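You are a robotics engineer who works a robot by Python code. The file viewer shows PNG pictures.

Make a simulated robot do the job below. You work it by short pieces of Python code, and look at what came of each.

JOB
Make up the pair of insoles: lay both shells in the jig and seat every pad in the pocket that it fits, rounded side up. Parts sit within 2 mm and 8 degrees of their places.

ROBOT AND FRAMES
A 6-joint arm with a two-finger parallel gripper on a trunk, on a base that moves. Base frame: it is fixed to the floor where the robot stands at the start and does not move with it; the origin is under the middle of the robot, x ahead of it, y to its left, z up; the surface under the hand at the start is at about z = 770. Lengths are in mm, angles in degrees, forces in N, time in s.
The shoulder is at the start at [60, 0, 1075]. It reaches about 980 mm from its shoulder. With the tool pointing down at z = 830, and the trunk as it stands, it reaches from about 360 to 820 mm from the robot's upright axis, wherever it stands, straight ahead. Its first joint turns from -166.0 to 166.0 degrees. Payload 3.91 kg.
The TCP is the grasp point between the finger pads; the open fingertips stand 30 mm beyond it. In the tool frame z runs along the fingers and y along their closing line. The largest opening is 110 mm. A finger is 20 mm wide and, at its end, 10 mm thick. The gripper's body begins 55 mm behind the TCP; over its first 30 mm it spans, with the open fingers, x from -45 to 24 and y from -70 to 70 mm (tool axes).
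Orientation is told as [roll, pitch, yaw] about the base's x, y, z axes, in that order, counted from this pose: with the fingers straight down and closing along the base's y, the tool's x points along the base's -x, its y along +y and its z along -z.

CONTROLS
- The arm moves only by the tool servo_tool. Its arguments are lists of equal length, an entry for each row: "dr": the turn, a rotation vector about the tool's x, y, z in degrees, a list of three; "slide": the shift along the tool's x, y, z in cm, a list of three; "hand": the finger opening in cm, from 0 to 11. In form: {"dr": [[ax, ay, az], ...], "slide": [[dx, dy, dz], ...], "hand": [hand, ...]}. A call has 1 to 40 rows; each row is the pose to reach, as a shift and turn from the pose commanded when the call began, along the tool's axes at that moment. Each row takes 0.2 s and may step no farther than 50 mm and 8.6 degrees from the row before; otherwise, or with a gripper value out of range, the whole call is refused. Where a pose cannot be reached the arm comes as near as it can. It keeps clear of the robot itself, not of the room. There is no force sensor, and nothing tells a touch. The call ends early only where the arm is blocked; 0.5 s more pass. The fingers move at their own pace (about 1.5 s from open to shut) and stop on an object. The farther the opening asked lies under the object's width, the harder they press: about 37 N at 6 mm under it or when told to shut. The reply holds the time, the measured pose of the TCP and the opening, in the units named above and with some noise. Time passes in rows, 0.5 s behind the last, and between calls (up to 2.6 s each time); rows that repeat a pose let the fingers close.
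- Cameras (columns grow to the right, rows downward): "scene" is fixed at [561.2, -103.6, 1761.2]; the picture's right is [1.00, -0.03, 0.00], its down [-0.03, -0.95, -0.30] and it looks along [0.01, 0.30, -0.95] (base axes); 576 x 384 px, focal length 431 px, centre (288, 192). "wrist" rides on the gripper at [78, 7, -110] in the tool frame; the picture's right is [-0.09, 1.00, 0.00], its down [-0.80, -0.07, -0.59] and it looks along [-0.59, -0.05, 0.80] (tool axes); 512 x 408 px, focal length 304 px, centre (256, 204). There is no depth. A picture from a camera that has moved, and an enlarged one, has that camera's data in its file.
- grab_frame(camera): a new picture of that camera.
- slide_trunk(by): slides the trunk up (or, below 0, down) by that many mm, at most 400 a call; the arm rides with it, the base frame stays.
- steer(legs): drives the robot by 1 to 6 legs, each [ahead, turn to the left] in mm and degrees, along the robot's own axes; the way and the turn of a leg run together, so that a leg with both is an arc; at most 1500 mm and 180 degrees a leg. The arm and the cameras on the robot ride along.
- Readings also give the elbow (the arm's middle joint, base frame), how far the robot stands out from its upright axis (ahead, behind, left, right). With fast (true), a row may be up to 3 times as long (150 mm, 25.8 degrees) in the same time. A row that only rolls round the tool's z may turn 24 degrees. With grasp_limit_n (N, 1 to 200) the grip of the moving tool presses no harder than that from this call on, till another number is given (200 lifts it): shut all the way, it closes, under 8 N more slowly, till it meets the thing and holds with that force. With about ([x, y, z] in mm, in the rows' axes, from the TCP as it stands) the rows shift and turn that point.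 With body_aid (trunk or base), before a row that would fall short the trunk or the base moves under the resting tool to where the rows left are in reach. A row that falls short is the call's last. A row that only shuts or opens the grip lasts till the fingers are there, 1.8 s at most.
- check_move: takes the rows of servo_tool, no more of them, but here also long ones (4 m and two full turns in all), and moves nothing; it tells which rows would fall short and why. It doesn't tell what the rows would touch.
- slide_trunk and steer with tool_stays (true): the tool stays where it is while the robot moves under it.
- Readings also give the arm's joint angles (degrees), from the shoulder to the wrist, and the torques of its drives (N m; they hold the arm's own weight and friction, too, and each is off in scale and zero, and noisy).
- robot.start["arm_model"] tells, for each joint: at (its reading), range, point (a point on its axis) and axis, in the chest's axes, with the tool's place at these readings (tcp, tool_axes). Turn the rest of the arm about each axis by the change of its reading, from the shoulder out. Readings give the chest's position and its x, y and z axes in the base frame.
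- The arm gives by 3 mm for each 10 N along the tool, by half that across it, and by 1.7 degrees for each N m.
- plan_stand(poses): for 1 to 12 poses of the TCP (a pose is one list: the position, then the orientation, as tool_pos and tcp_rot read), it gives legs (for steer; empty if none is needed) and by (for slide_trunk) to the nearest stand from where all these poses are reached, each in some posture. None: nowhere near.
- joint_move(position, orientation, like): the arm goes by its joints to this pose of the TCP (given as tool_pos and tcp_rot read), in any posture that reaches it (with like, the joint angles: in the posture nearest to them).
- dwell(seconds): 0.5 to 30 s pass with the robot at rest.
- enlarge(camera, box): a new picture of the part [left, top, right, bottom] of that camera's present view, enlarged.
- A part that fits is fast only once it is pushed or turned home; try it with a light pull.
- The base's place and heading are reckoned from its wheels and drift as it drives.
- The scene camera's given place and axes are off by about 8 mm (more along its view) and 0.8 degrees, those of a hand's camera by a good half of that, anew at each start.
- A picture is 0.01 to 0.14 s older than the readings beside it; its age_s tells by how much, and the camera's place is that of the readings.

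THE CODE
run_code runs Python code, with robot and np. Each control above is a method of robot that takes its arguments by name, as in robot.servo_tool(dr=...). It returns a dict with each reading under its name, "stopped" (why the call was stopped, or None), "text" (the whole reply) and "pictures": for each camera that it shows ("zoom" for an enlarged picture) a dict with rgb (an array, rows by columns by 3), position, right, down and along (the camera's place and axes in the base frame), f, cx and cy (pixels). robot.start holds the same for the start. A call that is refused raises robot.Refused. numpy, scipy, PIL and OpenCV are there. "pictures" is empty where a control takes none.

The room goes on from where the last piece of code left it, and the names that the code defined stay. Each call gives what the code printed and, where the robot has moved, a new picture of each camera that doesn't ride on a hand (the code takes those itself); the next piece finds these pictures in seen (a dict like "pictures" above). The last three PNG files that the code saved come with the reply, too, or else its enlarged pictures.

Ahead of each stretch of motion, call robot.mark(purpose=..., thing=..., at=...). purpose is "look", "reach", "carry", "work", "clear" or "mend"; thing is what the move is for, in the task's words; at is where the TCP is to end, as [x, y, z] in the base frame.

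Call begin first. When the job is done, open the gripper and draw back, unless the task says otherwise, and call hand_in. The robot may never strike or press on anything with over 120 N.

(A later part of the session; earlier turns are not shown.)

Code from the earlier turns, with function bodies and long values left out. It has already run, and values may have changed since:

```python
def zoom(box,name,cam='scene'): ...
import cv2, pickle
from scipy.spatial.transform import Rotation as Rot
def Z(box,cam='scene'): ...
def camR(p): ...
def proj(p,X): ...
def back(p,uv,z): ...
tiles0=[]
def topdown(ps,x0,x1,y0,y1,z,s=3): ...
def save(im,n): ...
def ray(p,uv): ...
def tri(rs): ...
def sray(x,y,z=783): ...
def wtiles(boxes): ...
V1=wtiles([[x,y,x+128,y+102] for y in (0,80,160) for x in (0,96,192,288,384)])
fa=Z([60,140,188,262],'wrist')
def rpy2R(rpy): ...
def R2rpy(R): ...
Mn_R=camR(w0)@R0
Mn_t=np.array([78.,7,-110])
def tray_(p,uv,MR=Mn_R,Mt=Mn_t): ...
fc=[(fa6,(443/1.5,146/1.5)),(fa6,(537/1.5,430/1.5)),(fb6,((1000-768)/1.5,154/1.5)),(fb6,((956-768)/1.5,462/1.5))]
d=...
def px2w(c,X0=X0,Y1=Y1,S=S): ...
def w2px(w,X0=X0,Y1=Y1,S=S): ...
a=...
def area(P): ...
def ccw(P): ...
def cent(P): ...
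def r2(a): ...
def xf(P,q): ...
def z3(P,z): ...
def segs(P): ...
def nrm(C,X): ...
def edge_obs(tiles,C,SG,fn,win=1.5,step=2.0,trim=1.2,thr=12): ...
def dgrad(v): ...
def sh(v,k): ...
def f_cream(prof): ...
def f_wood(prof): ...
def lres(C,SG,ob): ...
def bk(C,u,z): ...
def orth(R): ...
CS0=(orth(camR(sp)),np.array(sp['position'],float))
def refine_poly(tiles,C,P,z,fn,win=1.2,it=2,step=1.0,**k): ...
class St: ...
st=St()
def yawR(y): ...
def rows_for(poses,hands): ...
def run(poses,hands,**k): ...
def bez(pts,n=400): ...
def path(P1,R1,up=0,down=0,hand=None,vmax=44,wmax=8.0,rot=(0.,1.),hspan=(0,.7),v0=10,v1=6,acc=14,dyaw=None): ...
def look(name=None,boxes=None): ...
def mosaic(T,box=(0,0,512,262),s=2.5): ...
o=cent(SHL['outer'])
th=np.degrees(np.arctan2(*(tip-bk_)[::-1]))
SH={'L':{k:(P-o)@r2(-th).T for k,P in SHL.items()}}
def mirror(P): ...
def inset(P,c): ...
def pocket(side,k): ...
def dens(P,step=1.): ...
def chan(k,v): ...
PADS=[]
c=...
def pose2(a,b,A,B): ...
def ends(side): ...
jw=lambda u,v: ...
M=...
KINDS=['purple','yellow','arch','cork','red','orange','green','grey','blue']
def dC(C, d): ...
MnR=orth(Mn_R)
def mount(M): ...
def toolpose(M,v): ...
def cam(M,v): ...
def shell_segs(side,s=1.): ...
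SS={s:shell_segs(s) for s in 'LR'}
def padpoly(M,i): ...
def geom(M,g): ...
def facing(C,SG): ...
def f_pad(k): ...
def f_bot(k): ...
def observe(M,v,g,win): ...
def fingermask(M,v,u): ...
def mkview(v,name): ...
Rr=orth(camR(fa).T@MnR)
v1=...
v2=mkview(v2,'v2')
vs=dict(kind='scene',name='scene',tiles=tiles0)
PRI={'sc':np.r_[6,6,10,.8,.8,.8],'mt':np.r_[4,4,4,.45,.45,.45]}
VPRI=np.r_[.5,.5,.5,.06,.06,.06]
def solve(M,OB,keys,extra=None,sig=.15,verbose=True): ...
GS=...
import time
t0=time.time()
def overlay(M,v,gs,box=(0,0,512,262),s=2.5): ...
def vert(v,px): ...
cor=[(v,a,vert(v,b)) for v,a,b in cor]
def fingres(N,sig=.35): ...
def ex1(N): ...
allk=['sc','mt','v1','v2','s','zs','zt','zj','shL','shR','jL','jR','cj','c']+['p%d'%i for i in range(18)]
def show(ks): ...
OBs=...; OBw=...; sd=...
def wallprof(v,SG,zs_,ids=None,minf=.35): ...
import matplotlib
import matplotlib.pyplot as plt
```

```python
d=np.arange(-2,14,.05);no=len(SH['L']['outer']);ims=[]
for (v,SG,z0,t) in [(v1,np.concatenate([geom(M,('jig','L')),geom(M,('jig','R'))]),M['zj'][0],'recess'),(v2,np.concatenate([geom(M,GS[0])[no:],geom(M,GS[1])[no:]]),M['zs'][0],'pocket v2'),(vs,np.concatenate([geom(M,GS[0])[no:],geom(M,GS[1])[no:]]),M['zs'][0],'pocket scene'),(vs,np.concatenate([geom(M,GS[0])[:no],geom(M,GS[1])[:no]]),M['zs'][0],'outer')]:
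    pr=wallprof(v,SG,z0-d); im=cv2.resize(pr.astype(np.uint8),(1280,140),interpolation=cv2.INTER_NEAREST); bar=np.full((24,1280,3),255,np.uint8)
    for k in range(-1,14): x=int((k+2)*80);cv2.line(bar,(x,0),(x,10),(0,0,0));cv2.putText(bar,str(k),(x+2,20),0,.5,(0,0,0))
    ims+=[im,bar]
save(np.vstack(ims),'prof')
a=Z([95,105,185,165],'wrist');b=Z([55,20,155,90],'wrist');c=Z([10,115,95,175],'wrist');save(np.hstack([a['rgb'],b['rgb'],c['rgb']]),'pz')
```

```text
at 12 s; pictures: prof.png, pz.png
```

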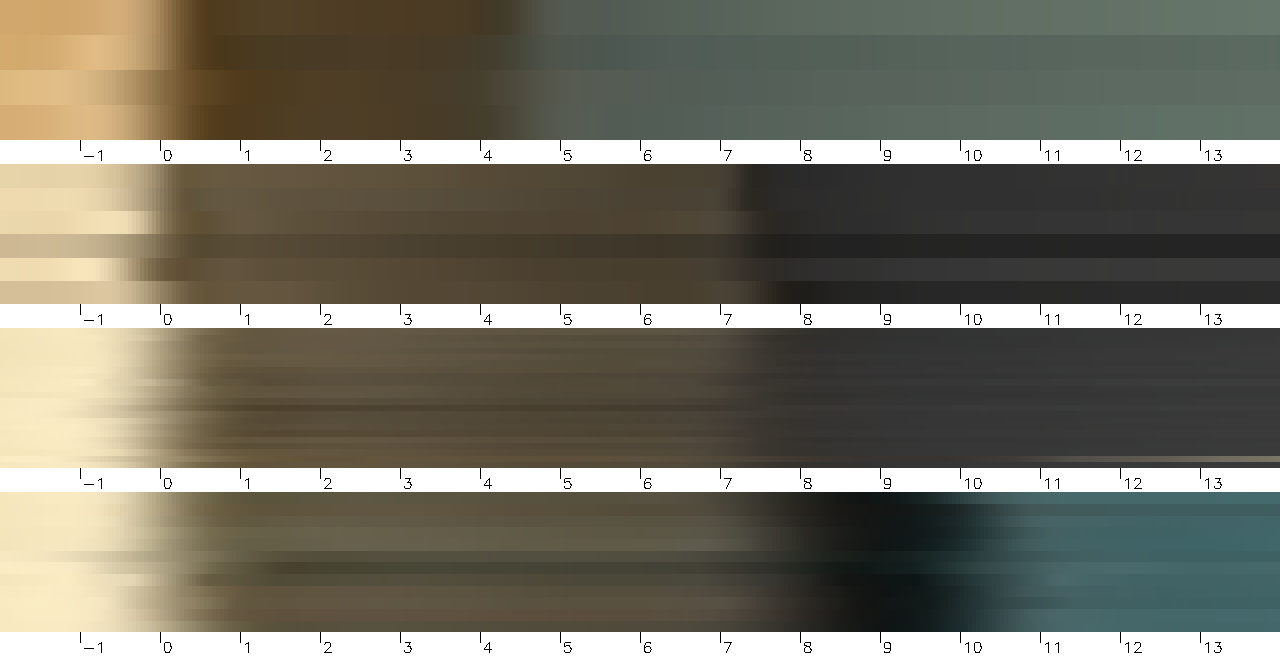

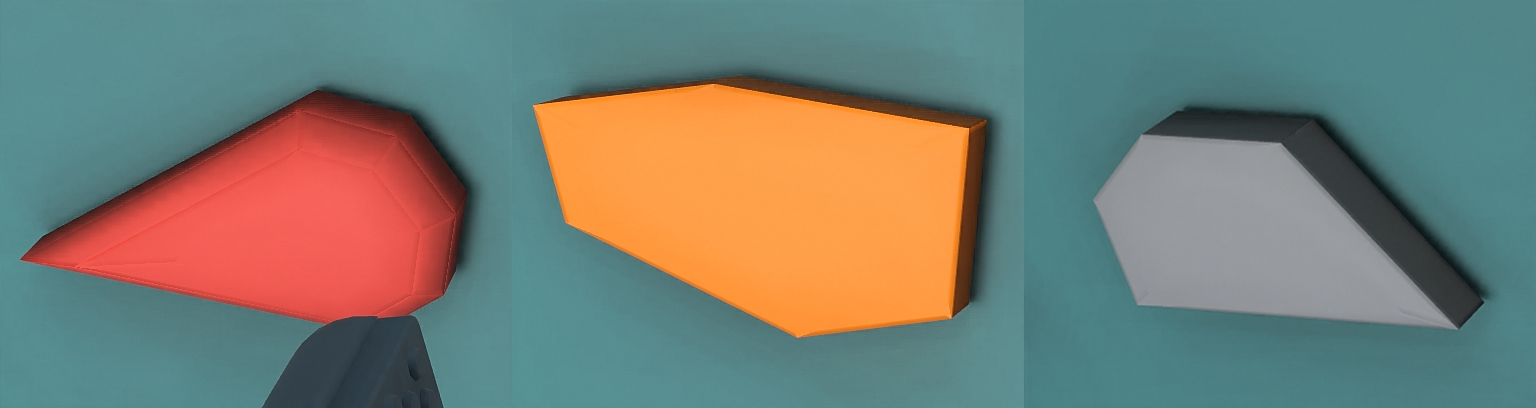

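```python
print(SH['R']['outer'].round(1), M['s'])
def shell_grasp(side):
    P=SH[side]['outer']*M['s'][0]; x=60.; ys=[];an=[]
    for a,b in segs(P):
        if min(a[0],b[0])<x<max(a[0],b[0]): ys.append(a[1]+(b[1]-a[1])*(x-a[0])/(b[0]-a[0])); an.append(np.degrees(np.arctan((b[1]-a[1])/(b[0]-a[0]))))
    return np.array([x,np.mean(ys)]),np.mean(an),abs(ys[0]-ys[1]),an
g,ga,gw,an=shell_grasp('R'); print(g,ga,gw,an)
G=np.r_[xf(g,M['shR']),M['zs'][0]-5+30]; print(G)
robot.mark(purpose='reach',thing='right shell',at=G.tolist())
off=np.array([0,0,.7]); 
po,hs=path(G+off,Rot.from_rotvec([.2,-.2,.2],degrees=True).as_matrix()@yawR(M['shR'][2]+ga),down=35,hand=82); print(len(po))
r=run(po,hs)
v3=mkview(look('v3'),'v3')
```

```text
[[-1.324e+02  2.400e+00]
 [-1.284e+02 -2.450e+01]
 [-1.026e+02 -4.540e+01]
 [-4.890e+01 -5.050e+01]
 [ 3.600e+00 -4.140e+01]
 [ 4.670e+01 -3.550e+01]
 [ 1.104e+02 -3.560e+01]
 [ 1.303e+02 -3.060e+01]
 [ 1.422e+02 -1.870e+01]
 [ 1.462e+02  1.000e-01]
 [ 1.423e+02  1.910e+01]
 [ 1.304e+02  3.100e+01]
 [ 1.105e+02  3.600e+01]
 [ 3.500e+01  3.700e+01]
 [-4.270e+01  5.100e+01]
 [-8.460e+01  4.800e+01]
 [-1.164e+02  3.120e+01]] [1.00406622]
[60.          0.56208066] -0.36836982074589053 72.48146521489568 [np.float64(-0.019035343067716502), np.float64(-0.7177042984240646)]
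[612.37459659 471.03753116 810.3250208 ]
5
t 13.6 cmd [612.4 471.  811. ] [ 0.2 -0.2  3.6] err [ 0.5 -2.7 -0.6] [ 0.12 -0.08 -0.16] grip 81.9 stopped None
cam-read err [ 0.2 -2.6  0.7] [ 0.04 -0.   -0.23]
at 14 s; pictures: scene, v3.png
```

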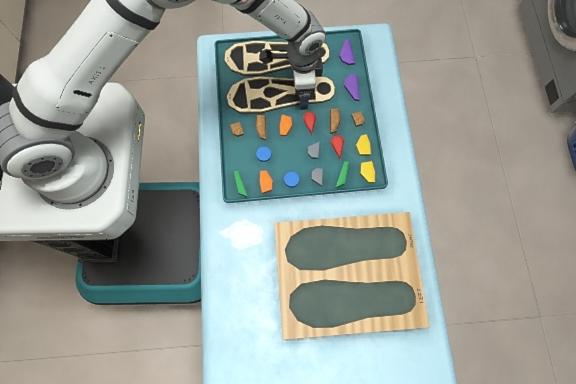

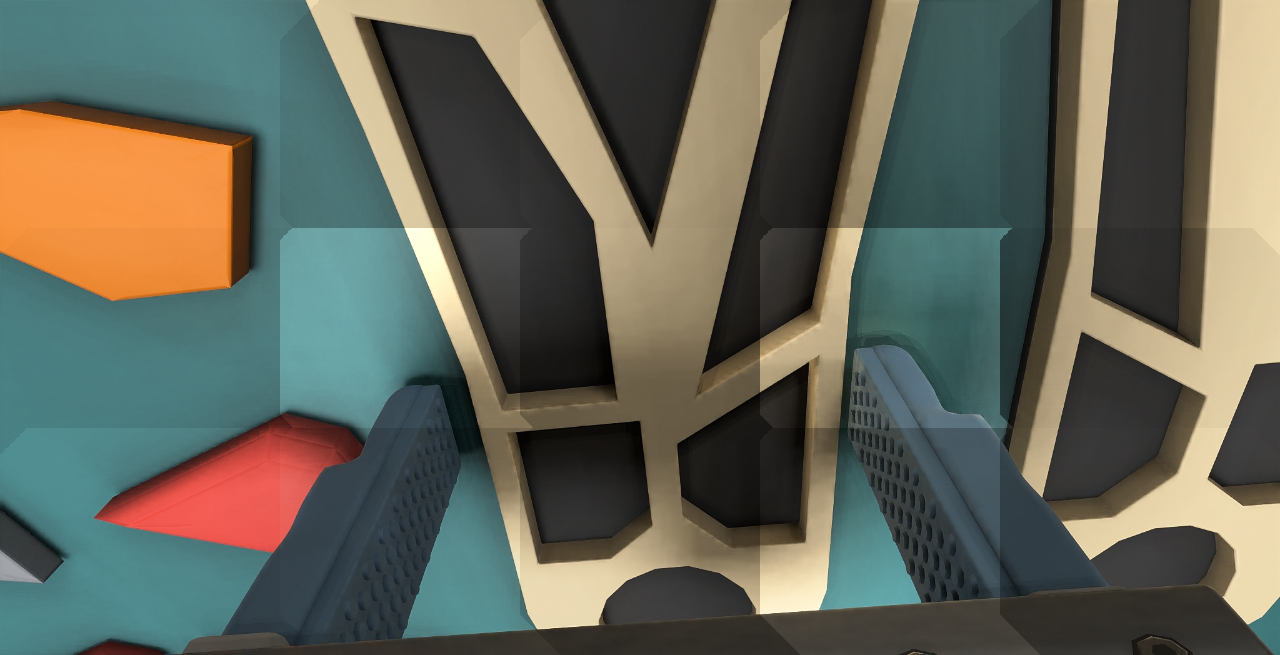

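```python
print(st.last['text'])
def vis_gs(M,v,gs):
    C=cam(M,v);out=[]
    for g in gs:
        u,d=nrm(C,geom(M,g)[:,0]); q=u*303.85+[256,204]
        if ((d>20)&(q[:,0]>0)&(q[:,0]<512)&(q[:,1]>0)&(q[:,1]<250)).any(): out.append(g)
    return out
for win in(2,1,.6):
    OB3=[(v3,g,observe(M,v3,g,win)) for g in vis_gs(M,v3,GS)]
    sd=solve(M,OB3,['v3'],sig=.08)
show(['v3'])
M['zt']=M['zs']-9.8
exF=lambda N:np.r_[fingres(N),[(N['h'+k][0]-8.3)/1 for k in KINDS],(N['zs']-N['zt']-9.8)/.05]
OBall=OBs+OBw+OB3
sd=solve(M,OBall,allk+['v3']+['h'+k for k in KINDS],extra=exF,sig=.1)
show(allk[:14]+['v3']+['h'+k for k in KINDS])
P,R=toolpose(M,v3);print(P,R2rpy(R),np.r_[xf(g_:=shell_grasp('R')[0],M['shR']),M['zs'][0]+25])
save(overlay(M,v3,GS),'o3')
```

```text
time: 13.6
tool_pos: [612.9, 468.3, 810.4]
tcp_rot: [0.3, -0.3, 3.4]
grip_width: 81.9
joint angles: [-28.1, 49.1, 0.0, 98.7, 0.3, 31.9, 23.7]
joint torques: [-0.2, -25.13, 0.35, -5.27, 0.01, -0.06, -0.06]
elbow: [408.5, 364.4, 1310.5]
joints allow a turn about the tool's z of: [150.0, -190.0]
trunk travel left (down, up): [-500.0, 110.0]
robot x, y, heading: [57.9, 213.0, -0.8]
stands out: [610.0, 260.0, 320.0, 263.0]
chest position: [57.2, 213.6, 1074.9]
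chest axes: [[0.9999, -0.0147, -0.0001], [0.0147, 0.9999, 0.0001], [0.0001, -0.0001, 1.0]]
('v3', 'shell') 217 med -0.05 mad 0.08; ('v3', 'ptop') 35 med 0.08 mad 0.12; ('v3', 'pbot') 13 med 0.01 mad 0.03; 
('v3', 'shell') 219 med -0.05 mad 0.08; ('v3', 'ptop') 37 med 0.08 mad 0.11; ('v3', 'pbot') 11 med -0.01 mad 0.03; 
('v3', 'shell') 221 med -0.05 mad 0.08; ('v3', 'ptop') 38 med 0.07 mad 0.11; ('v3', 'pbot') 11 med -0.01 mad 0.03; 
{'v3': ([0.19, 0.4, -0.31, 0.07, 0.02, -0.13], [0.04, 0.03, 0.05, 0.03, 0.04, 0.02])}
('scene', 'shell') 1012 med -0.0 mad 0.03; ('scene', 'jig') 270 med -0.0 mad 0.04; ('scene', 'ptop') 783 med -0.03 mad 0.12; ('scene', 'pbot') 145 med -0.19 mad 0.28; ('v2', 'shell') 401 med -0.07 mad 0.1; ('v1', 'shell') 80 med -0.03 mad 0.05; ('v1', 'jig') 150 med 0.01 mad 0.04; ('v2', 'ptop') 197 med 0.01 mad 0.06; ('v2', 'pbot') 120 med 0.05 mad 0.25; ('v1', 'ptop') 384 med 0.04 mad 0.08; ('v1', 'pbot') 135 med -0.02 mad 0.15; ('v3', 'shell') 221 med -0.05 mad 0.08; ('v3', 'ptop') 38 med 0.06 mad 0.09; ('v3', 'pbot') 11 med -0.16 mad 0.24; 
{'sc': ([-3.88, -15.03, 5.7, 0.03, -0.07, -0.07], [1.02, 0.94, 1.35, 0.03, 0.03, 0.09]), 'mt': ([-2.56, -2.03, 1.94, -0.11, 0.27, 0.25], [0.3, 0.26, 0.45, 0.04, 0.05, 0.1]), 'v1': ([0.15, 0.31, 0.21, -0.07, 0.02, 0.11], [0.45, 0.45, 0.36, 0.04, 0.04, 0.04]), 'v2': ([-0.18, -0.48, -0.09, 0.02, -0.01, -0.02], [0.34, 0.34, 0.3, 0.04, 0.04, 0.04]), 's': ([1.0], [0.0]), 'zs': ([785.61], [0.66]), 'zt': ([775.85], [0.66]), 'zj': ([788.34], [0.68]), 'shL': ([545.09, 578.45, 3.69], [0.53, 0.49, 0.1]), 'shR': ([552.38, 466.42, 3.74], [0.44, 0.38, 0.1]), 'jL': ([696.03, -63.32, 2.65], [0.87, 0.79, 0.1]), 'jR': ([690.24, 59.9, 2.72], [0.71, 0.62, 0.09]), 'cj': ([1.14], [0.02]), 'c': ([0.51], [0.01]), 'v3': ([0.06, 0.28, -0.14, 0.05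, 0.01, -0.09], [0.34, 0.34, 0.34, 0.04, 0.05, 0.04]), 'hpurple': ([8.42], [0.12]), 'hyellow': ([8.19], [0.12]), 'harch': ([8.35], [0.15]), 'hcork': ([8.13], [0.17]), 'hred': ([7.48], [0.36]), 'horange': ([8.44], [0.1]), 'hgreen': ([8.26], [0.12]), 'hgrey': ([8.28], [0.1]), 'hblue': ([8.06], [0.22])}
[612.79213996 468.62590238 810.94741479] [ 0.31276915 -0.25483255  3.27581812] [612.22003056 470.89193564 810.60613139]
at 14 s; pictures: o3.png
```

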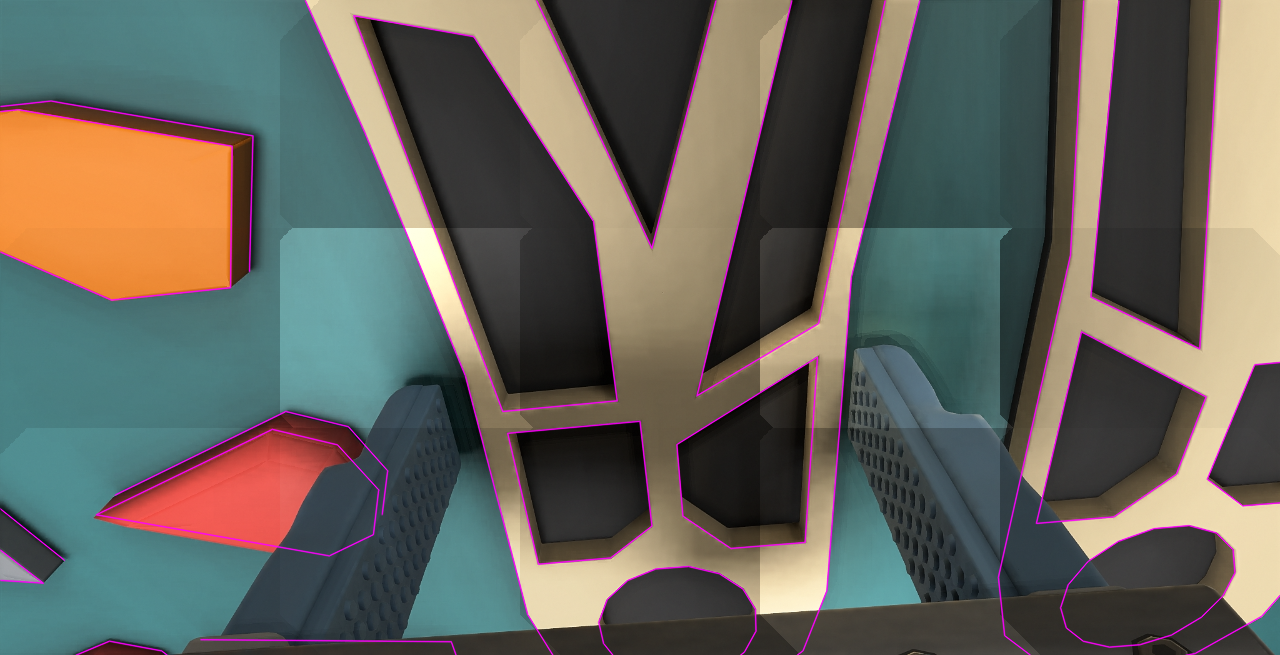

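```python
def corrected(Pnow,Rnow,Pwant,Rwant): return st.P+(np.asarray(Pwant)-Pnow), Rwant@Rnow.T@st.R
g,ga,gw,an=shell_grasp('R'); G=np.r_[xf(g,M['shR']),M['zs'][0]+25]
P1,R1=corrected(P,R,G,yawR(M['shR'][2]+ga))
robot.mark(purpose='reach',thing='right shell',at=G.tolist())
r=run([(P1,R1)]*2,[82,60],grasp_limit_n=30)
v4=mkview(look('v4'),'v4')
```

```text
t 14.6 cmd [611.8 473.3 810.7] [-0.1  0.   3.7] err [ 0.4 -2.  -0.9] [-0.1   0.35  0.24] grip 71.8 stopped None
cam-read err [ 0.4 -0.8 -0.1] [-0.13  0.35  0.22]
at 15 s; pictures: scene, v4.png
```

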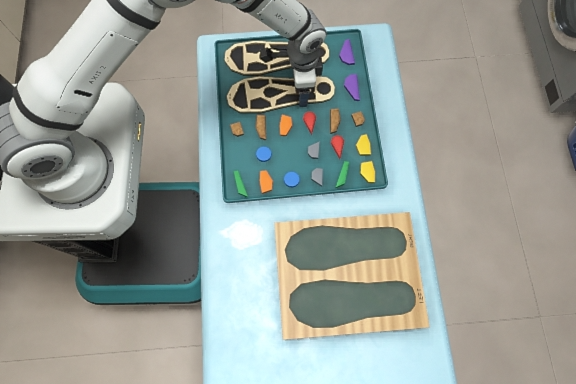

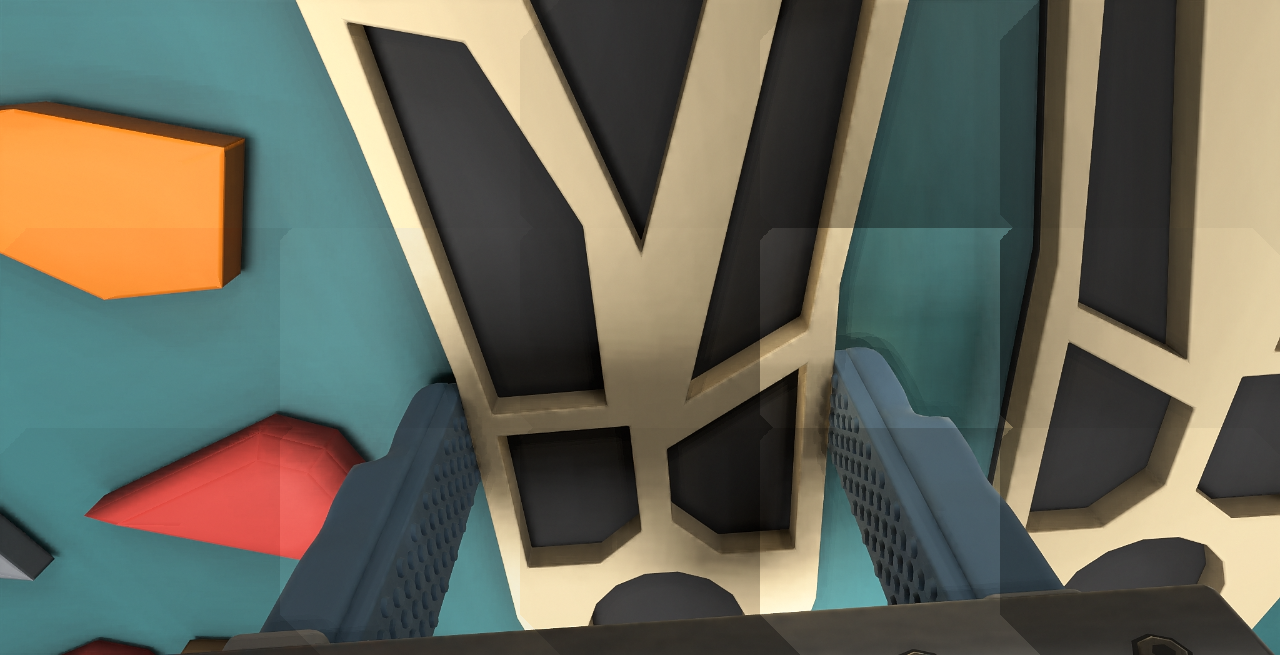

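```python
def T_apply(T,X): return X@T[0].T+T[1]
def T_mul(A,B): return (A[0]@B[0],A[0]@B[1]+A[1])
def T_inv(A): return (A[0].T,-A[0].T@A[1])
def Rz(a): return Rot.from_euler('z',a,degrees=True).as_matrix()
def T_of(q,z): return (Rz(q[2]),np.array([q[0],q[1],z],float))
def T_str(T): return 'pos %s rpy %s'%(T[1].round(2),Rot.from_matrix(T[0]).as_euler('xyz',degrees=True).round(2))
def T_d(T,d): return (T[0]@Rot.from_rotvec(d[3:6],degrees=True).as_matrix(),T[1]+T[0]@d[:3])
def fit_obj(v,parts,T0,prior,wins=(2,1,.5),sig=.08,C=None,keep=None,step=2.,verbose=True):
    """parts: list of (SG local, score fn, thr, facing filter). T0: object in tool frame (or world with C)."""
    C=C or mount(M); d=np.zeros(7)
    for win in wins:
        T=T_d(T0,d); obs=[]
        for SG,fn,thr,ff in parts:
            W=T_apply(T,SG); ob=edge_obs(v['tiles'],C,W,fn,win,step=step,thr=thr)
            if len(ob[0])==0: obs.append(ob); continue
            m=np.ones(len(ob[0]),bool)
            if v['kind']!='scene': m&=~fingermask(M,v,ob[1])
            if ff: m&=ff(facing((None,T_apply(T_inv(T),C[1])),SG)[ob[0]])
            if keep: m&=keep(ob[1])
            obs.append(tuple(a[m] for a in ob))
        def res(d): return np.concatenate([lres(C,T_apply(T_d(T0,d),p[0]),ob)-d[6] for p,ob in zip(parts,obs) if len(ob[0])]+[np.zeros(0)])
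        pw=1/np.r_[prior,.06]**2
        for it in range(8):
            r=res(d);J=np.stack([(res(d+np.eye(7)[j]*1e-4)-r)/1e-4 for j in range(7)],1); sg=max(sig,win*.3*(it<4)); w=1/(1+(r/(2*sg))**2)/(3*sig)**2
            H=J.T@(J*w[:,None])+np.diag(pw); d=d-np.linalg.solve(H,J.T@(w*r)+pw*d)
    r=res(d); sdv=np.sqrt(np.diag(np.linalg.inv(H)))
    if verbose: print('  fit n',len(r),'mad',(1.48*np.median(np.abs(r))).round(3) if len(r) else None,'d',d.round(2),'sd',sdv[:6].round(2))
    fit_obj.info=dict(n=len(r),mad=1.48*np.median(np.abs(r)) if len(r) else 9,d=d,sd=sdv,obs=obs)
    return T_d(T0,d)
def shell_parts(side): return [(z3(SS[side]*M['s'][0],0),f_cream,12,None)]
def locate(v,gs,wins=(2,1,.6)):
    for win in wins:
        OB=[(v,g,observe(M,v,g,win)) for g in vis_gs(M,v,gs)]
        s_=solve(M,OB,[v['name']],sig=.08,verbose=win==wins[-1])
    P,R=toolpose(M,v); v['OB']=OB
    print('  tool',P.round(2),R2rpy(R).round(2),'vis-read',M[v['name']].round(2),'vis-cmd',(P-v['Pc']).round(2),Rot.from_matrix(R@v['Rc'].T).as_rotvec(degrees=True).round(2))
    return (R,P)
GS2=[g for g in GS if g[:2]!=('shell','R')]
Tt=locate(v4,GS2)
Th=fit_obj(v4,shell_parts('R'),T_mul(T_inv(Tt),T_of(M['shR'],M['zs'][0])),[3,3,3,2,2,3])
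print(T_str(T_mul(Tt,Th)),M['shR'],M['zs']); print('tip in shell',T_apply(T_inv(Th),np.array([0,0,30.])))
```

```text
('v4', 'shell') 85 med -0.05 mad 0.09; ('v4', 'ptop') 34 med 0.06 mad 0.09; ('v4', 'pbot') 15 med -0.15 mad 0.23; 
  tool [612.15 471.18 810.75] [-0.15  0.39  3.79] vis-read [-0.08 -0.71  0.55  0.06 -0.01 -0.1 ] vis-cmd [ 0.35 -2.12  0.06] [-0.05  0.34  0.13]
  fit n 277 mad 0.021 d [ 0.1   0.1   0.09 -0.13  0.12  0.08 -0.06] sd [0.06 0.03 0.1  0.15 0.07 0.03]
pos [552.48 466.52 785.69] rpy [-0.13  0.12  3.83] [552.38458392 466.41589905   3.74165789] [785.60613139]
tip in shell [59.65158383  0.60192039 -4.82183787]
at 15 s; pictures: none, as the robot has not moved
```

```python
def cmd_for(Twant,off=None):
    off=off or st.off
    return Twant[1]-off[1], off[0].T@Twant[0]
st.off=(Rot.from_rotvec([0,.15,0],degrees=True).as_matrix(),np.array([.3,-1.5,-.3]))
Tw=T_mul(T_of(M['jR'],M['zj'][0]+9.8+8),T_inv(Th)); P1,R1=cmd_for(Tw)
robot.mark(purpose='carry',thing='right shell',at=(Tw[1]-[0,0,12]).tolist())
po,hs=path(P1,R1,up=65,down=55,v0=8,v1=4,acc=10,rot=(.1,.8)); print(len(po))
r=run(po,hs); print(r['text'])
v5=mkview(look('v5'),'v5')
```

```text
15
t 18.1 cmd [749.6  64.8 831.6] [-0.   0.1  2.7] err [ 0.7 -2.2 -0.8] [ 0.13 -0.02  0.32] grip 71.8 stopped None
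time: 18.1
tool_pos: [750.3, 62.6, 830.8]
tcp_rot: [0.1, 0.1, 3.0]
grip_width: 71.8
joint angles: [12.4, 56.8, 0.0, 76.6, 0.0, 46.7, -16.3]
joint torques: [-0.47, -28.5, 0.33, -6.63, 0.02, 0.05, 0.03]
elbow: [463.4, 128.4, 1263.7]
joints allow a turn about the tool's z of: [180.0, -150.0]
trunk travel left (down, up): [-500.0, 110.0]
robot x, y, heading: [57.9, 213.0, -0.8]
stands out: [748.0, 260.0, 263.0, 263.0]
chest position: [57.4, 213.8, 1074.9]
chest axes: [[0.9999, -0.0146, -0.0003], [0.0146, 0.9999, -0.0001], [0.0003, 0.0001, 1.0]]
cam-read err [ 1.8  0.2 -0.8] [0.13 0.03 0.2 ]
at 18 s; pictures: scene, v5.png
```

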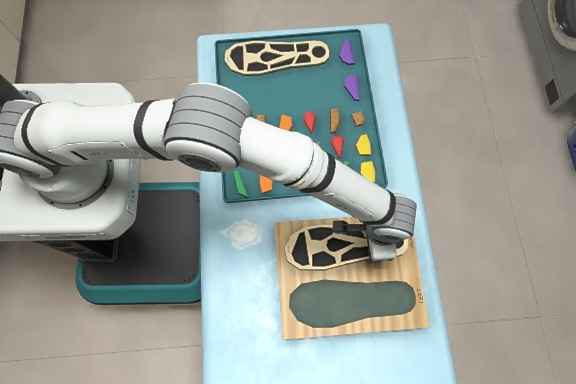

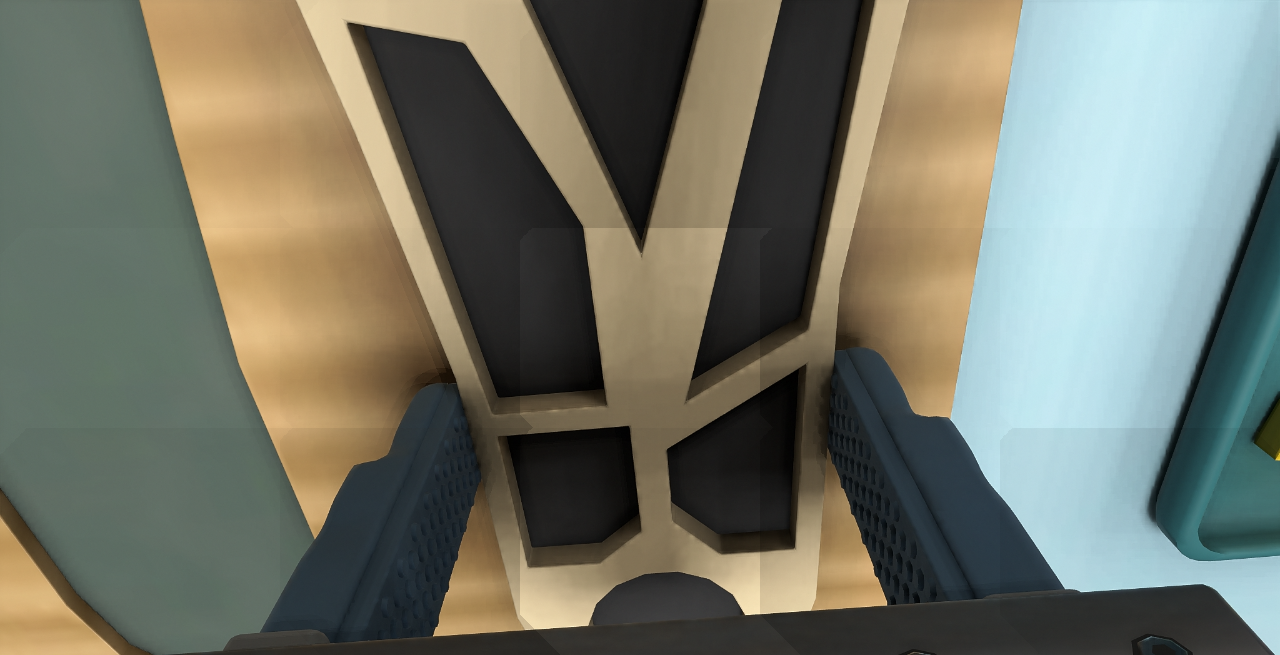

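```python
CS=cam(M,vs)
jo=ccw(np.array([jw(92.5,112.5),jw(124,760),jw(920,721),jw(889,74)]))
u=nrm(CS0,z3(jo,783))[0]; jo=bk(CS,u,M['zj'][0])[:,:2]
def f_wood2(prof):
    v=prof[...,0]-prof[...,2]; ins=sh(prof,-6)
    ok=(ins[...,0]>150)&(ins[...,0]>ins[...,2]+30)
    return np.where(ok,dgrad(v),0)
jo=refine_poly(tiles0,CS,jo,M['zj'][0],f_wood2,step=3); print(jo.round(2),np.linalg.norm(jo-np.roll(jo,1,0),axis=1))
M['jo']=jo.ravel().copy()
_geom=geom
def geom(M,g):
    if g[0]=='jout': return z3(segs(M['jo'].reshape(4,2)),M['zj'][0])
    return _geom(M,g)
def jig_parts():
    return [(geom(M,('jig','L')),f_wood,10,None),(geom(M,('jig','R')),f_wood,10,None),(geom(M,('jout',)),f_wood2,10,None)]
def hull_keep(C,X):
    hull=cv2.convexHull(nrm(C,X)[0].astype(np.float32)*1000)
    return lambda u: np.array([cv2.pointPolygonTest(hull,(float(a*1000),float(b*1000)),True)<-8 for a,b in u],bool)
def world_in_tool(v,parts,keep=None,wins=(3,1.5,.6),prior=(1,1,1,.08,.08,.15)):
    """tool pose from fixed things given in world axes; prior about the reading"""
    Tr=(v['Rm'],v['Pm']); loc=[(p[0]-v['Pm'],)+tuple(p[1:]) for p in parts]
    Tw=fit_obj(v,loc,(v['Rm'].T,np.zeros(3)),list(prior),wins=wins,keep=keep)
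    R=Tw[0].T; P=v['Pm']-R@Tw[1]
    M[v['name']]=np.r_[P-v['Pm'],Rot.from_matrix(R@v['Rm'].T).as_rotvec(degrees=True)]
    print('  tool',P.round(2),R2rpy(R).round(2),'vis-read',M[v['name']].round(2),'vis-cmd',(P-v['Pc']).round(2),Rot.from_matrix(R@v['Rc'].T).as_rotvec(degrees=True).round(2))
    return (R,P)
Th=fit_obj(v5,shell_parts('R'),Th,[3,3,3,2,2,3])
O=SH['R']['outer']*M['s'][0]
Tt=world_in_tool(v5,jig_parts(),keep=hull_keep(mount(M),T_apply(Th,np.r_[z3(O,0),z3(O,-10)])))
Ts=T_mul(Tt,Th); print('shell',T_str(Ts),M['jR'],M['zj'])
def scene_view(boxes): return dict(kind='scene',name='scene',tiles=[Z(b) for b in boxes])
sv=scene_view([[270,210,366,274],[340,210,436,274]])
Ts2=fit_obj(sv,shell_parts('R'),Ts,[3,3,.5,.2,.2,3],C=CS); print('scene',T_str(Ts2))
save(overlay(M,v5,[('jig','L'),('jig','R'),('jout',),T_apply(Ts,shell_parts('R')[0][0])]),'o5'); save(np.hstack([t['rgb'] for t in sv['tiles']]),'s5')
```

```text
[[ 534.26  120.79]
 [ 546.5  -138.76]
 [ 865.95 -123.7 ]
 [ 853.61  135.78]] [319.71063188 259.83600033 319.80296539 259.76884913]
  fit n 222 mad 0.016 d [ 0.08  0.01 -0.07  0.05  0.02  0.   -0.07] sd [0.07 0.03 0.1  0.16 0.07 0.03]
  fit n 97 mad 0.016 d [ 1.28  0.59 -0.16 -0.01 -0.03 -0.   -0.02] sd [0.48 0.1  0.12 0.07 0.07 0.07]
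  tool [749.6   63.21 830.95] [0.11 0.15 2.95] vis-read [-1.28 -0.59  0.16  0.01  0.03  0.  ] vis-cmd [-0.04 -1.64 -0.67] [0.15 0.03 0.26]
shell pos [690.05  59.56 805.58] rpy [ 0.19 -0.1   2.98] [690.24020711  59.89551763   2.72002869] [788.34048132]
  fit n 556 mad 0.058 d [-0.44 -0.13  0.61  0.12  0.03  0.01 -0.02] sd [0.03 0.04 0.24 0.13 0.09 0.02]
scene pos [689.62  59.41 806.19] rpy [ 0.31 -0.07  2.99]
at 18 s; pictures: o5.png, s5.png
```

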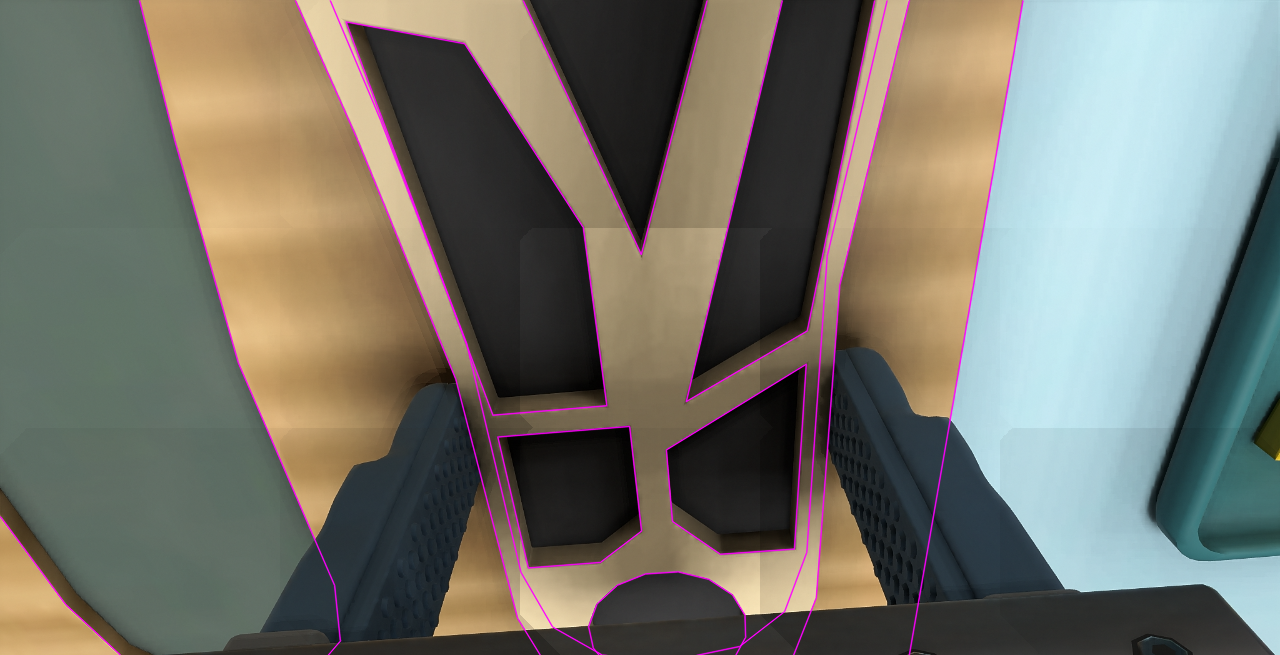

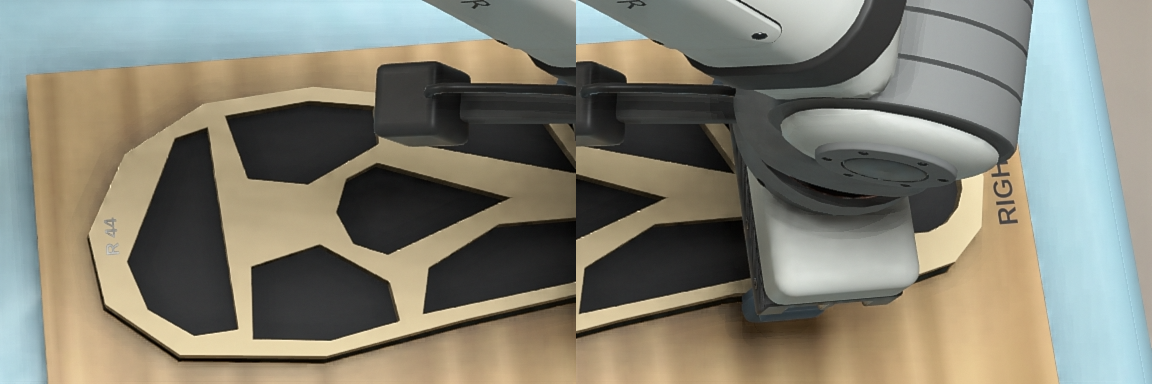

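```python
Ts=(Ts[0],np.r_[689.7,59.5,805.7]); Tt=T_mul(Ts,T_inv(Th))
Tw=T_mul(T_of(M['jR'],M['zj'][0]+5.3+.3),T_inv(Th))
P1,R1=corrected(Tt[1],Tt[0],Tw[1],Tw[0])
def lower(P1,R1,fr=(.25,.6,.85,1.),**k):
    z0=st.P[2]; return run([(np.r_[P1[:2],z0+(P1[2]-z0)*f],R1) for f in fr],[st.hand]*len(fr),**k)
robot.mark(purpose='carry',thing='right shell',at=Tw[1].tolist())
r=lower(P1,R1)
v6=mkview(look('v6'),'v6')
Th2=fit_obj(v6,shell_parts('R'),Th,[3,3,3,2,2,3])
Tt=world_in_tool(v6,jig_parts(),keep=hull_keep(mount(M),T_apply(Th2,np.r_[z3(O,0),z3(O,-10)])))
Ts=T_mul(Tt,Th2); print('shell',T_str(Ts),M['jR'],M['zj'])
sv=scene_view([[270,210,366,274],[340,210,436,274]])
Ts2=fit_obj(sv,shell_parts('R'),Ts,[3,3,.5,.2,.2,3],C=CS); print('scene',T_str(Ts2)); save(np.hstack([t['rgb'] for t in sv['tiles']]),'s5')
```

```text
t 19.1 cmd [750.2  65.1 819.7] [-0.2  0.2  2.4] err [ 1.4 -1.8  0.7] [-0.06 -0.23  0.28] grip 71.8 stopped None
cam-read err [ 0.2 -0.4  0.5] [-0.13 -0.22  0.24]
  fit n 211 mad 0.016 d [ 0.01 -0.02  0.36 -0.05  0.35  0.01 -0.06] sd [0.07 0.04 0.1  0.17 0.07 0.03]
  fit n 86 mad 0.024 d [ 0.88 -0.27 -0.77 -0.01 -0.03  0.08 -0.01] sd [0.56 0.1  0.13 0.07 0.07 0.08]
  tool [750.14  64.23 821.08] [-0.32  0.03  2.6 ] vis-read [-0.88  0.27  0.77  0.01  0.03 -0.08] vis-cmd [-0.1  -0.83  1.33] [-0.08 -0.2   0.18]
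shell pos [690.64  60.74 795.95] rpy [-0.29  0.13  2.65] [690.24020711  59.89551763   2.72002869] [788.34048132]
  fit n 568 mad 0.067 d [-0.48 -0.06  0.55  0.15  0.07 -0.04 -0.02] sd [0.03 0.04 0.25 0.13 0.09 0.02]
scene pos [690.17  60.65 796.5 ] rpy [-0.14  0.19  2.61]
at 19 s; pictures: scene, v6.png, s5.png
```

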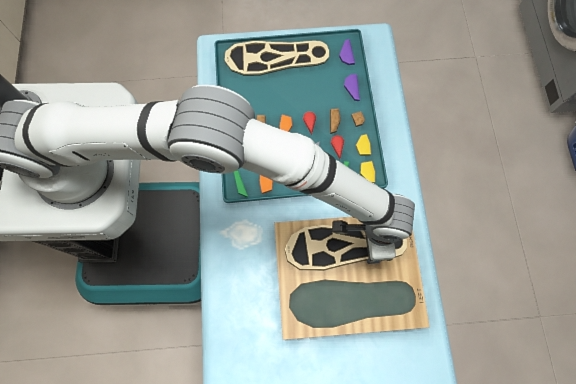

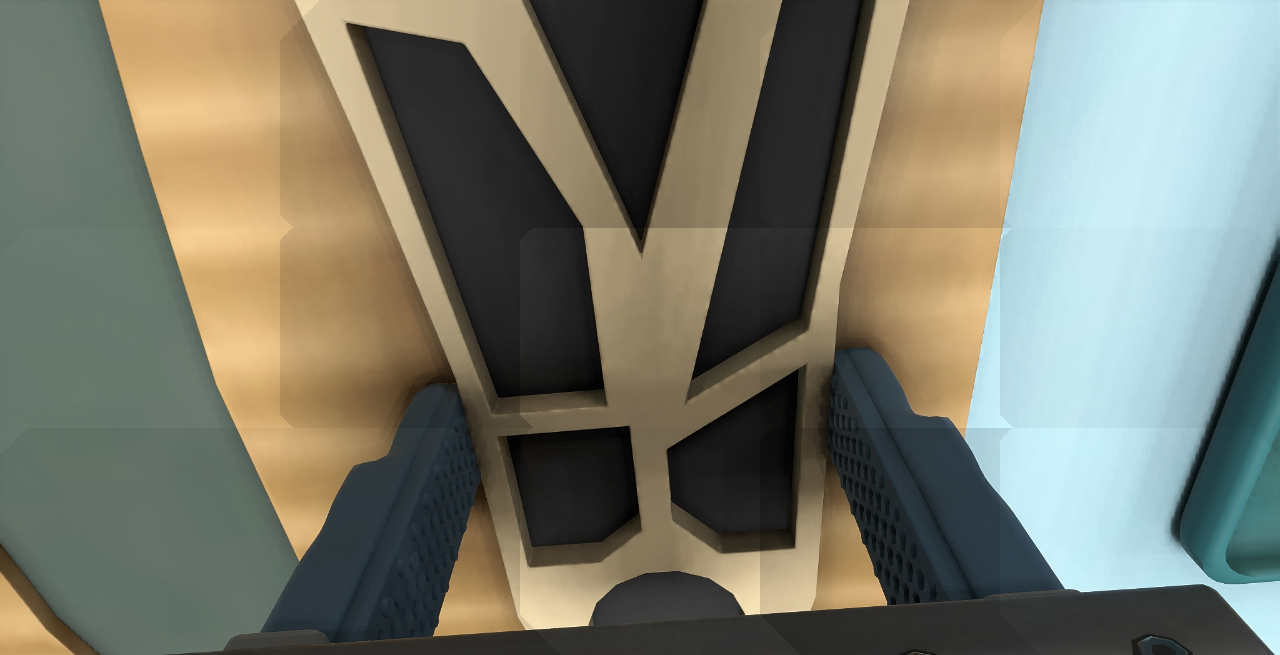

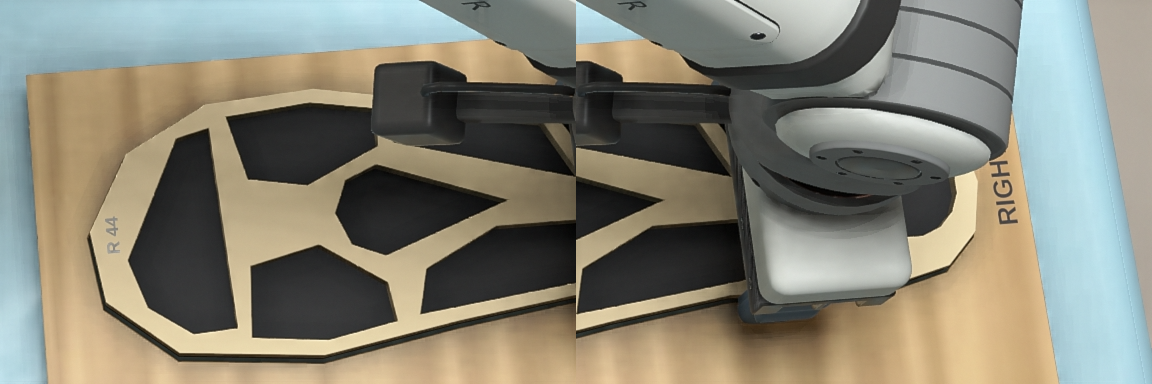

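```python
for l in st.log: print(l[4]['time'],l[4]['joint angles'],l[4]['joint torques'],l[4]['chest position'])
a=Z([278,240,342,283]);b=Z([330,240,394,283]);c=Z([385,220,449,263])
save(cv2.resize(np.hstack([a['rgb'],c['rgb']]),None,fx=1.35,fy=1.35,interpolation=cv2.INTER_CUBIC),'s6')
a=Z([130,60,215,128],'wrist');b=Z([310,60,395,128],'wrist');c=Z([165,130,250,198],'wrist');save(np.hstack([a['rgb'],b['rgb'],c['rgb']]),'w6')
```

```text
12.2 [-29.2, 39.5, 0.0, 98.7, -0.1, 42.0, 25.6] [-0.03, -23.63, 0.43, -6.26, 0.11, -0.02, -0.07] [57.1, 213.7, 1074.9]
13.6 [-28.1, 49.1, 0.0, 98.7, 0.3, 31.9, 23.7] [-0.2, -25.13, 0.35, -5.27, 0.01, -0.06, -0.06] [57.2, 213.6, 1074.9]
14.6 [-28.5, 49.5, 0.0, 97.9, -0.1, 33.0, 23.9] [-0.15, -23.91, 0.52, -5.63, 0.05, 0.09, -0.04] [57.2, 213.7, 1074.9]
18.1 [12.4, 56.8, 0.0, 76.6, 0.0, 46.7, -16.3] [-0.47, -28.5, 0.33, -6.63, 0.02, 0.05, 0.03] [57.4, 213.8, 1074.9]
19.1 [12.3, 57.8, 0.0, 76.4, -0.4, 45.7, -15.5] [-0.58, -24.38, 0.08, -4.89, 0.04, 0.35, 0.03] [57.1, 213.6, 1074.9]
at 19 s; pictures: s6.png, w6.png
```

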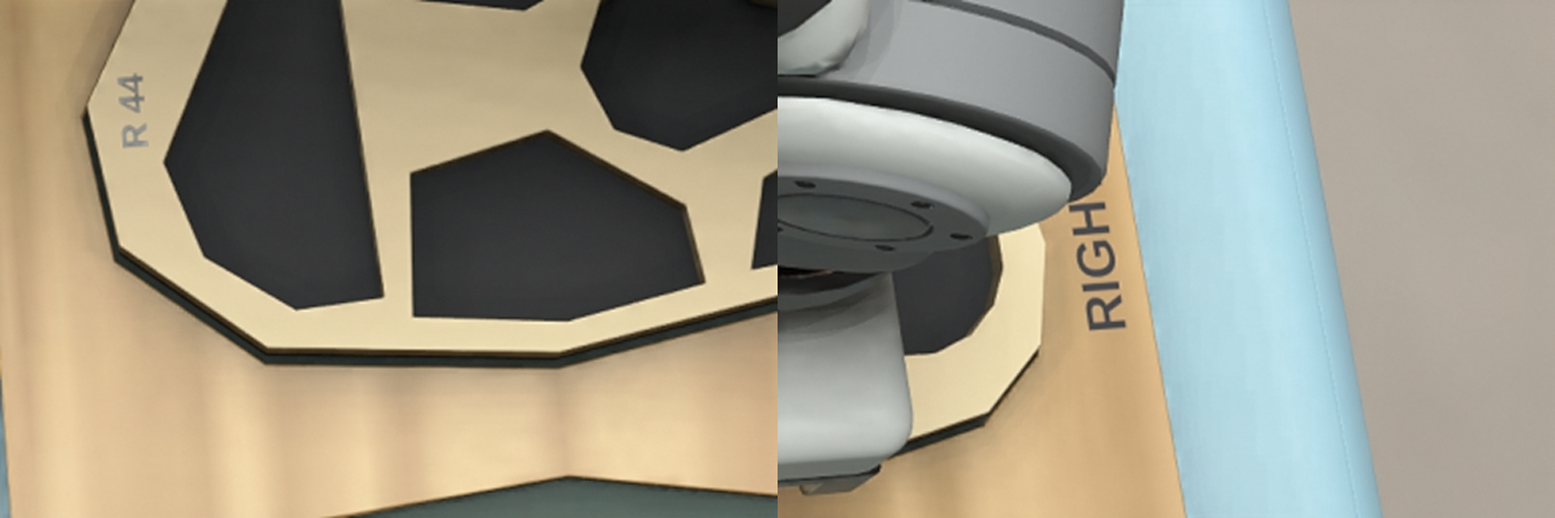

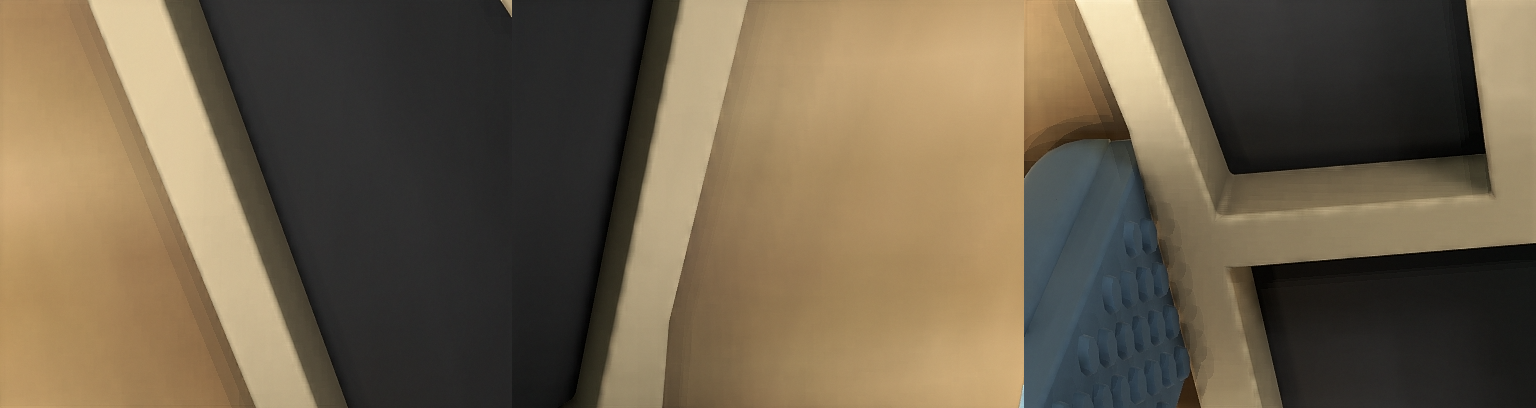

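```python
robot.mark(purpose='clear',thing='right shell',at=[750,64,822])
r=run([(st.P+[0,0,1.5],st.R)]*2,[84,84]); print(r['joint torques'])
v7=mkview(look('v7'),'v7')
Th3=fit_obj(v7,shell_parts('R'),Th2,[3,3,3,2,2,3])
Tt=world_in_tool(v7,jig_parts(),keep=hull_keep(mount(M),T_apply(Th3,np.r_[z3(O,0),z3(O,-10)])))
Ts=T_mul(Tt,Th3); print('shell',T_str(Ts),M['jR'],M['zj'])
sv=scene_view([[270,210,366,274],[340,210,436,274]])
Ts2=fit_obj(sv,shell_parts('R'),Ts,[3,3,.5,.2,.2,3],C=CS); print('scene',T_str(Ts2))
def profimg(items):
    d=np.arange(-2,14,.05);ims=[]
    for v,SG,z0 in items:
        pr=wallprof(v,SG,z0-d)
        if len(pr)==0: print('none');continue
        im=cv2.resize(np.clip(pr*1.6,0,255).astype(np.uint8),(1280,100),interpolation=cv2.INTER_NEAREST); bar=np.full((24,1280,3),255,np.uint8)
        for k in range(-1,14): x=int((k+2)*80);cv2.line(bar,(x,0),(x,10),(0,0,0));cv2.putText(bar,str(k),(x+2,20),0,.5,(0,0,0))
        ims+=[im,bar]
    save(np.vstack(ims),'prof')
profimg([(v5,geom(M,('jig','L')),M['zj'][0]),(v7,geom(M,('jig','L')),M['zj'][0]),(v3,geom(M,GS[0])[:no],M['zs'][0]),(v1,geom(M,GS[1])[:no],M['zs'][0])])
```

```text
t 19.9 cmd [750.2  65.1 821.2] [-0.2  0.2  2.4] err [ 1.1 -1.6 -0.9] [0.12 0.28 0.18] grip 83.6 stopped None
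[-0.72, -27.18, 0.28, -7.02, 0.04, 0.04, 0.01]
cam-read err [-0.2 -0.4 -0.3] [0.1  0.3  0.23]
  fit n 226 mad 0.016 d [ 0.5  -0.36 -1.65 -0.12 -0.5  -0.03 -0.06] sd [0.07 0.03 0.1  0.17 0.08 0.03]
  fit n 79 mad 0.018 d [ 0.66 -0.35 -0.21 -0.03 -0.02  0.02 -0.03] sd [0.59 0.1  0.13 0.07 0.07 0.09]
  tool [750.01  64.42 820.81] [-0.08  0.53  2.6 ] vis-read [-0.66  0.35  0.21  0.03  0.02 -0.02] vis-cmd [-0.23 -0.64 -0.44] [0.14 0.31 0.18]
shell pos [690.79  60.69 794.54] rpy [-0.16  0.12  2.63] [690.24020711  59.89551763   2.72002869] [788.34048132]
  fit n 562 mad 0.066 d [-0.69 -0.16  0.65  0.16 -0.01 -0.03 -0.01] sd [0.03 0.04 0.25 0.13 0.09 0.02]
scene pos [690.1   60.5  795.19] rpy [-0.    0.11  2.6 ]
none
none
none
at 20 s; pictures: scene, v7.png, prof.png
```

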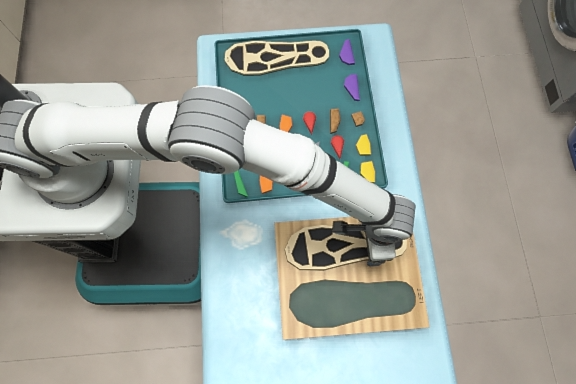

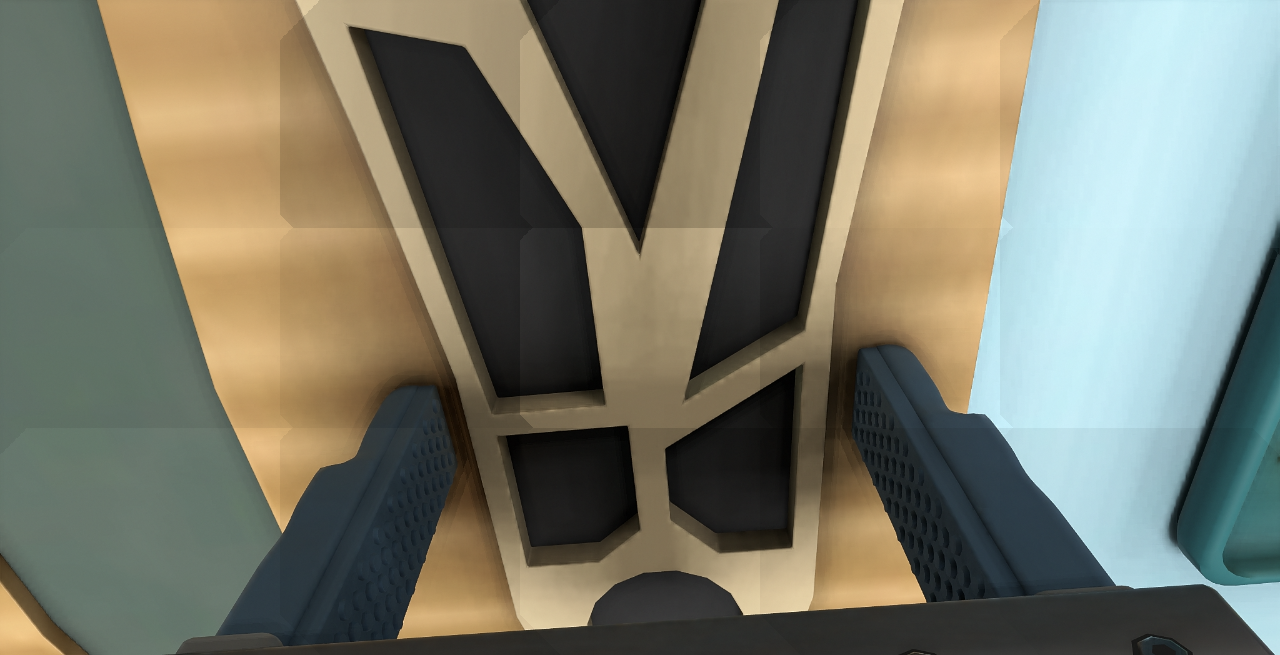

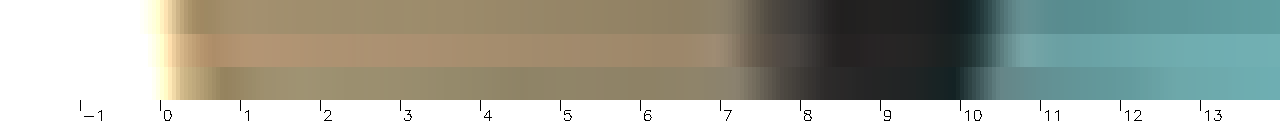

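```python
def withC(tiles,C): return [dict(t,position=C[1],right=C[0][0],down=C[0][1],along=C[0][2]) for t in tiles]
g,ga,gw,an=shell_grasp('L'); G=np.r_[xf(g,M['shL']),M['zs'][0]+25]; print(G,ga)
ims=[]
for tl,C in((tiles0,CS),(v2['tiles'],cam(M,v2))):
    im=topdown(withC(tl,C),540,680,560,680,785,5)
    for s in(-1,1):
        Q=xf(np.array([[-10,42],[10,42],[10,52],[-10,52]])*[1,s],np.r_[G[:2],M['shL'][2]+ga]); cv2.polylines(im,[w2px(Q,540,680,5).astype(np.int32)],True,(255,0,255),1)
    ims.append(im)
save(np.hstack(ims),'rim')
```

```text
[605.00012843 581.75705352 810.60613139] 0.36836982074589425
at 20 s; pictures: rim.png
```

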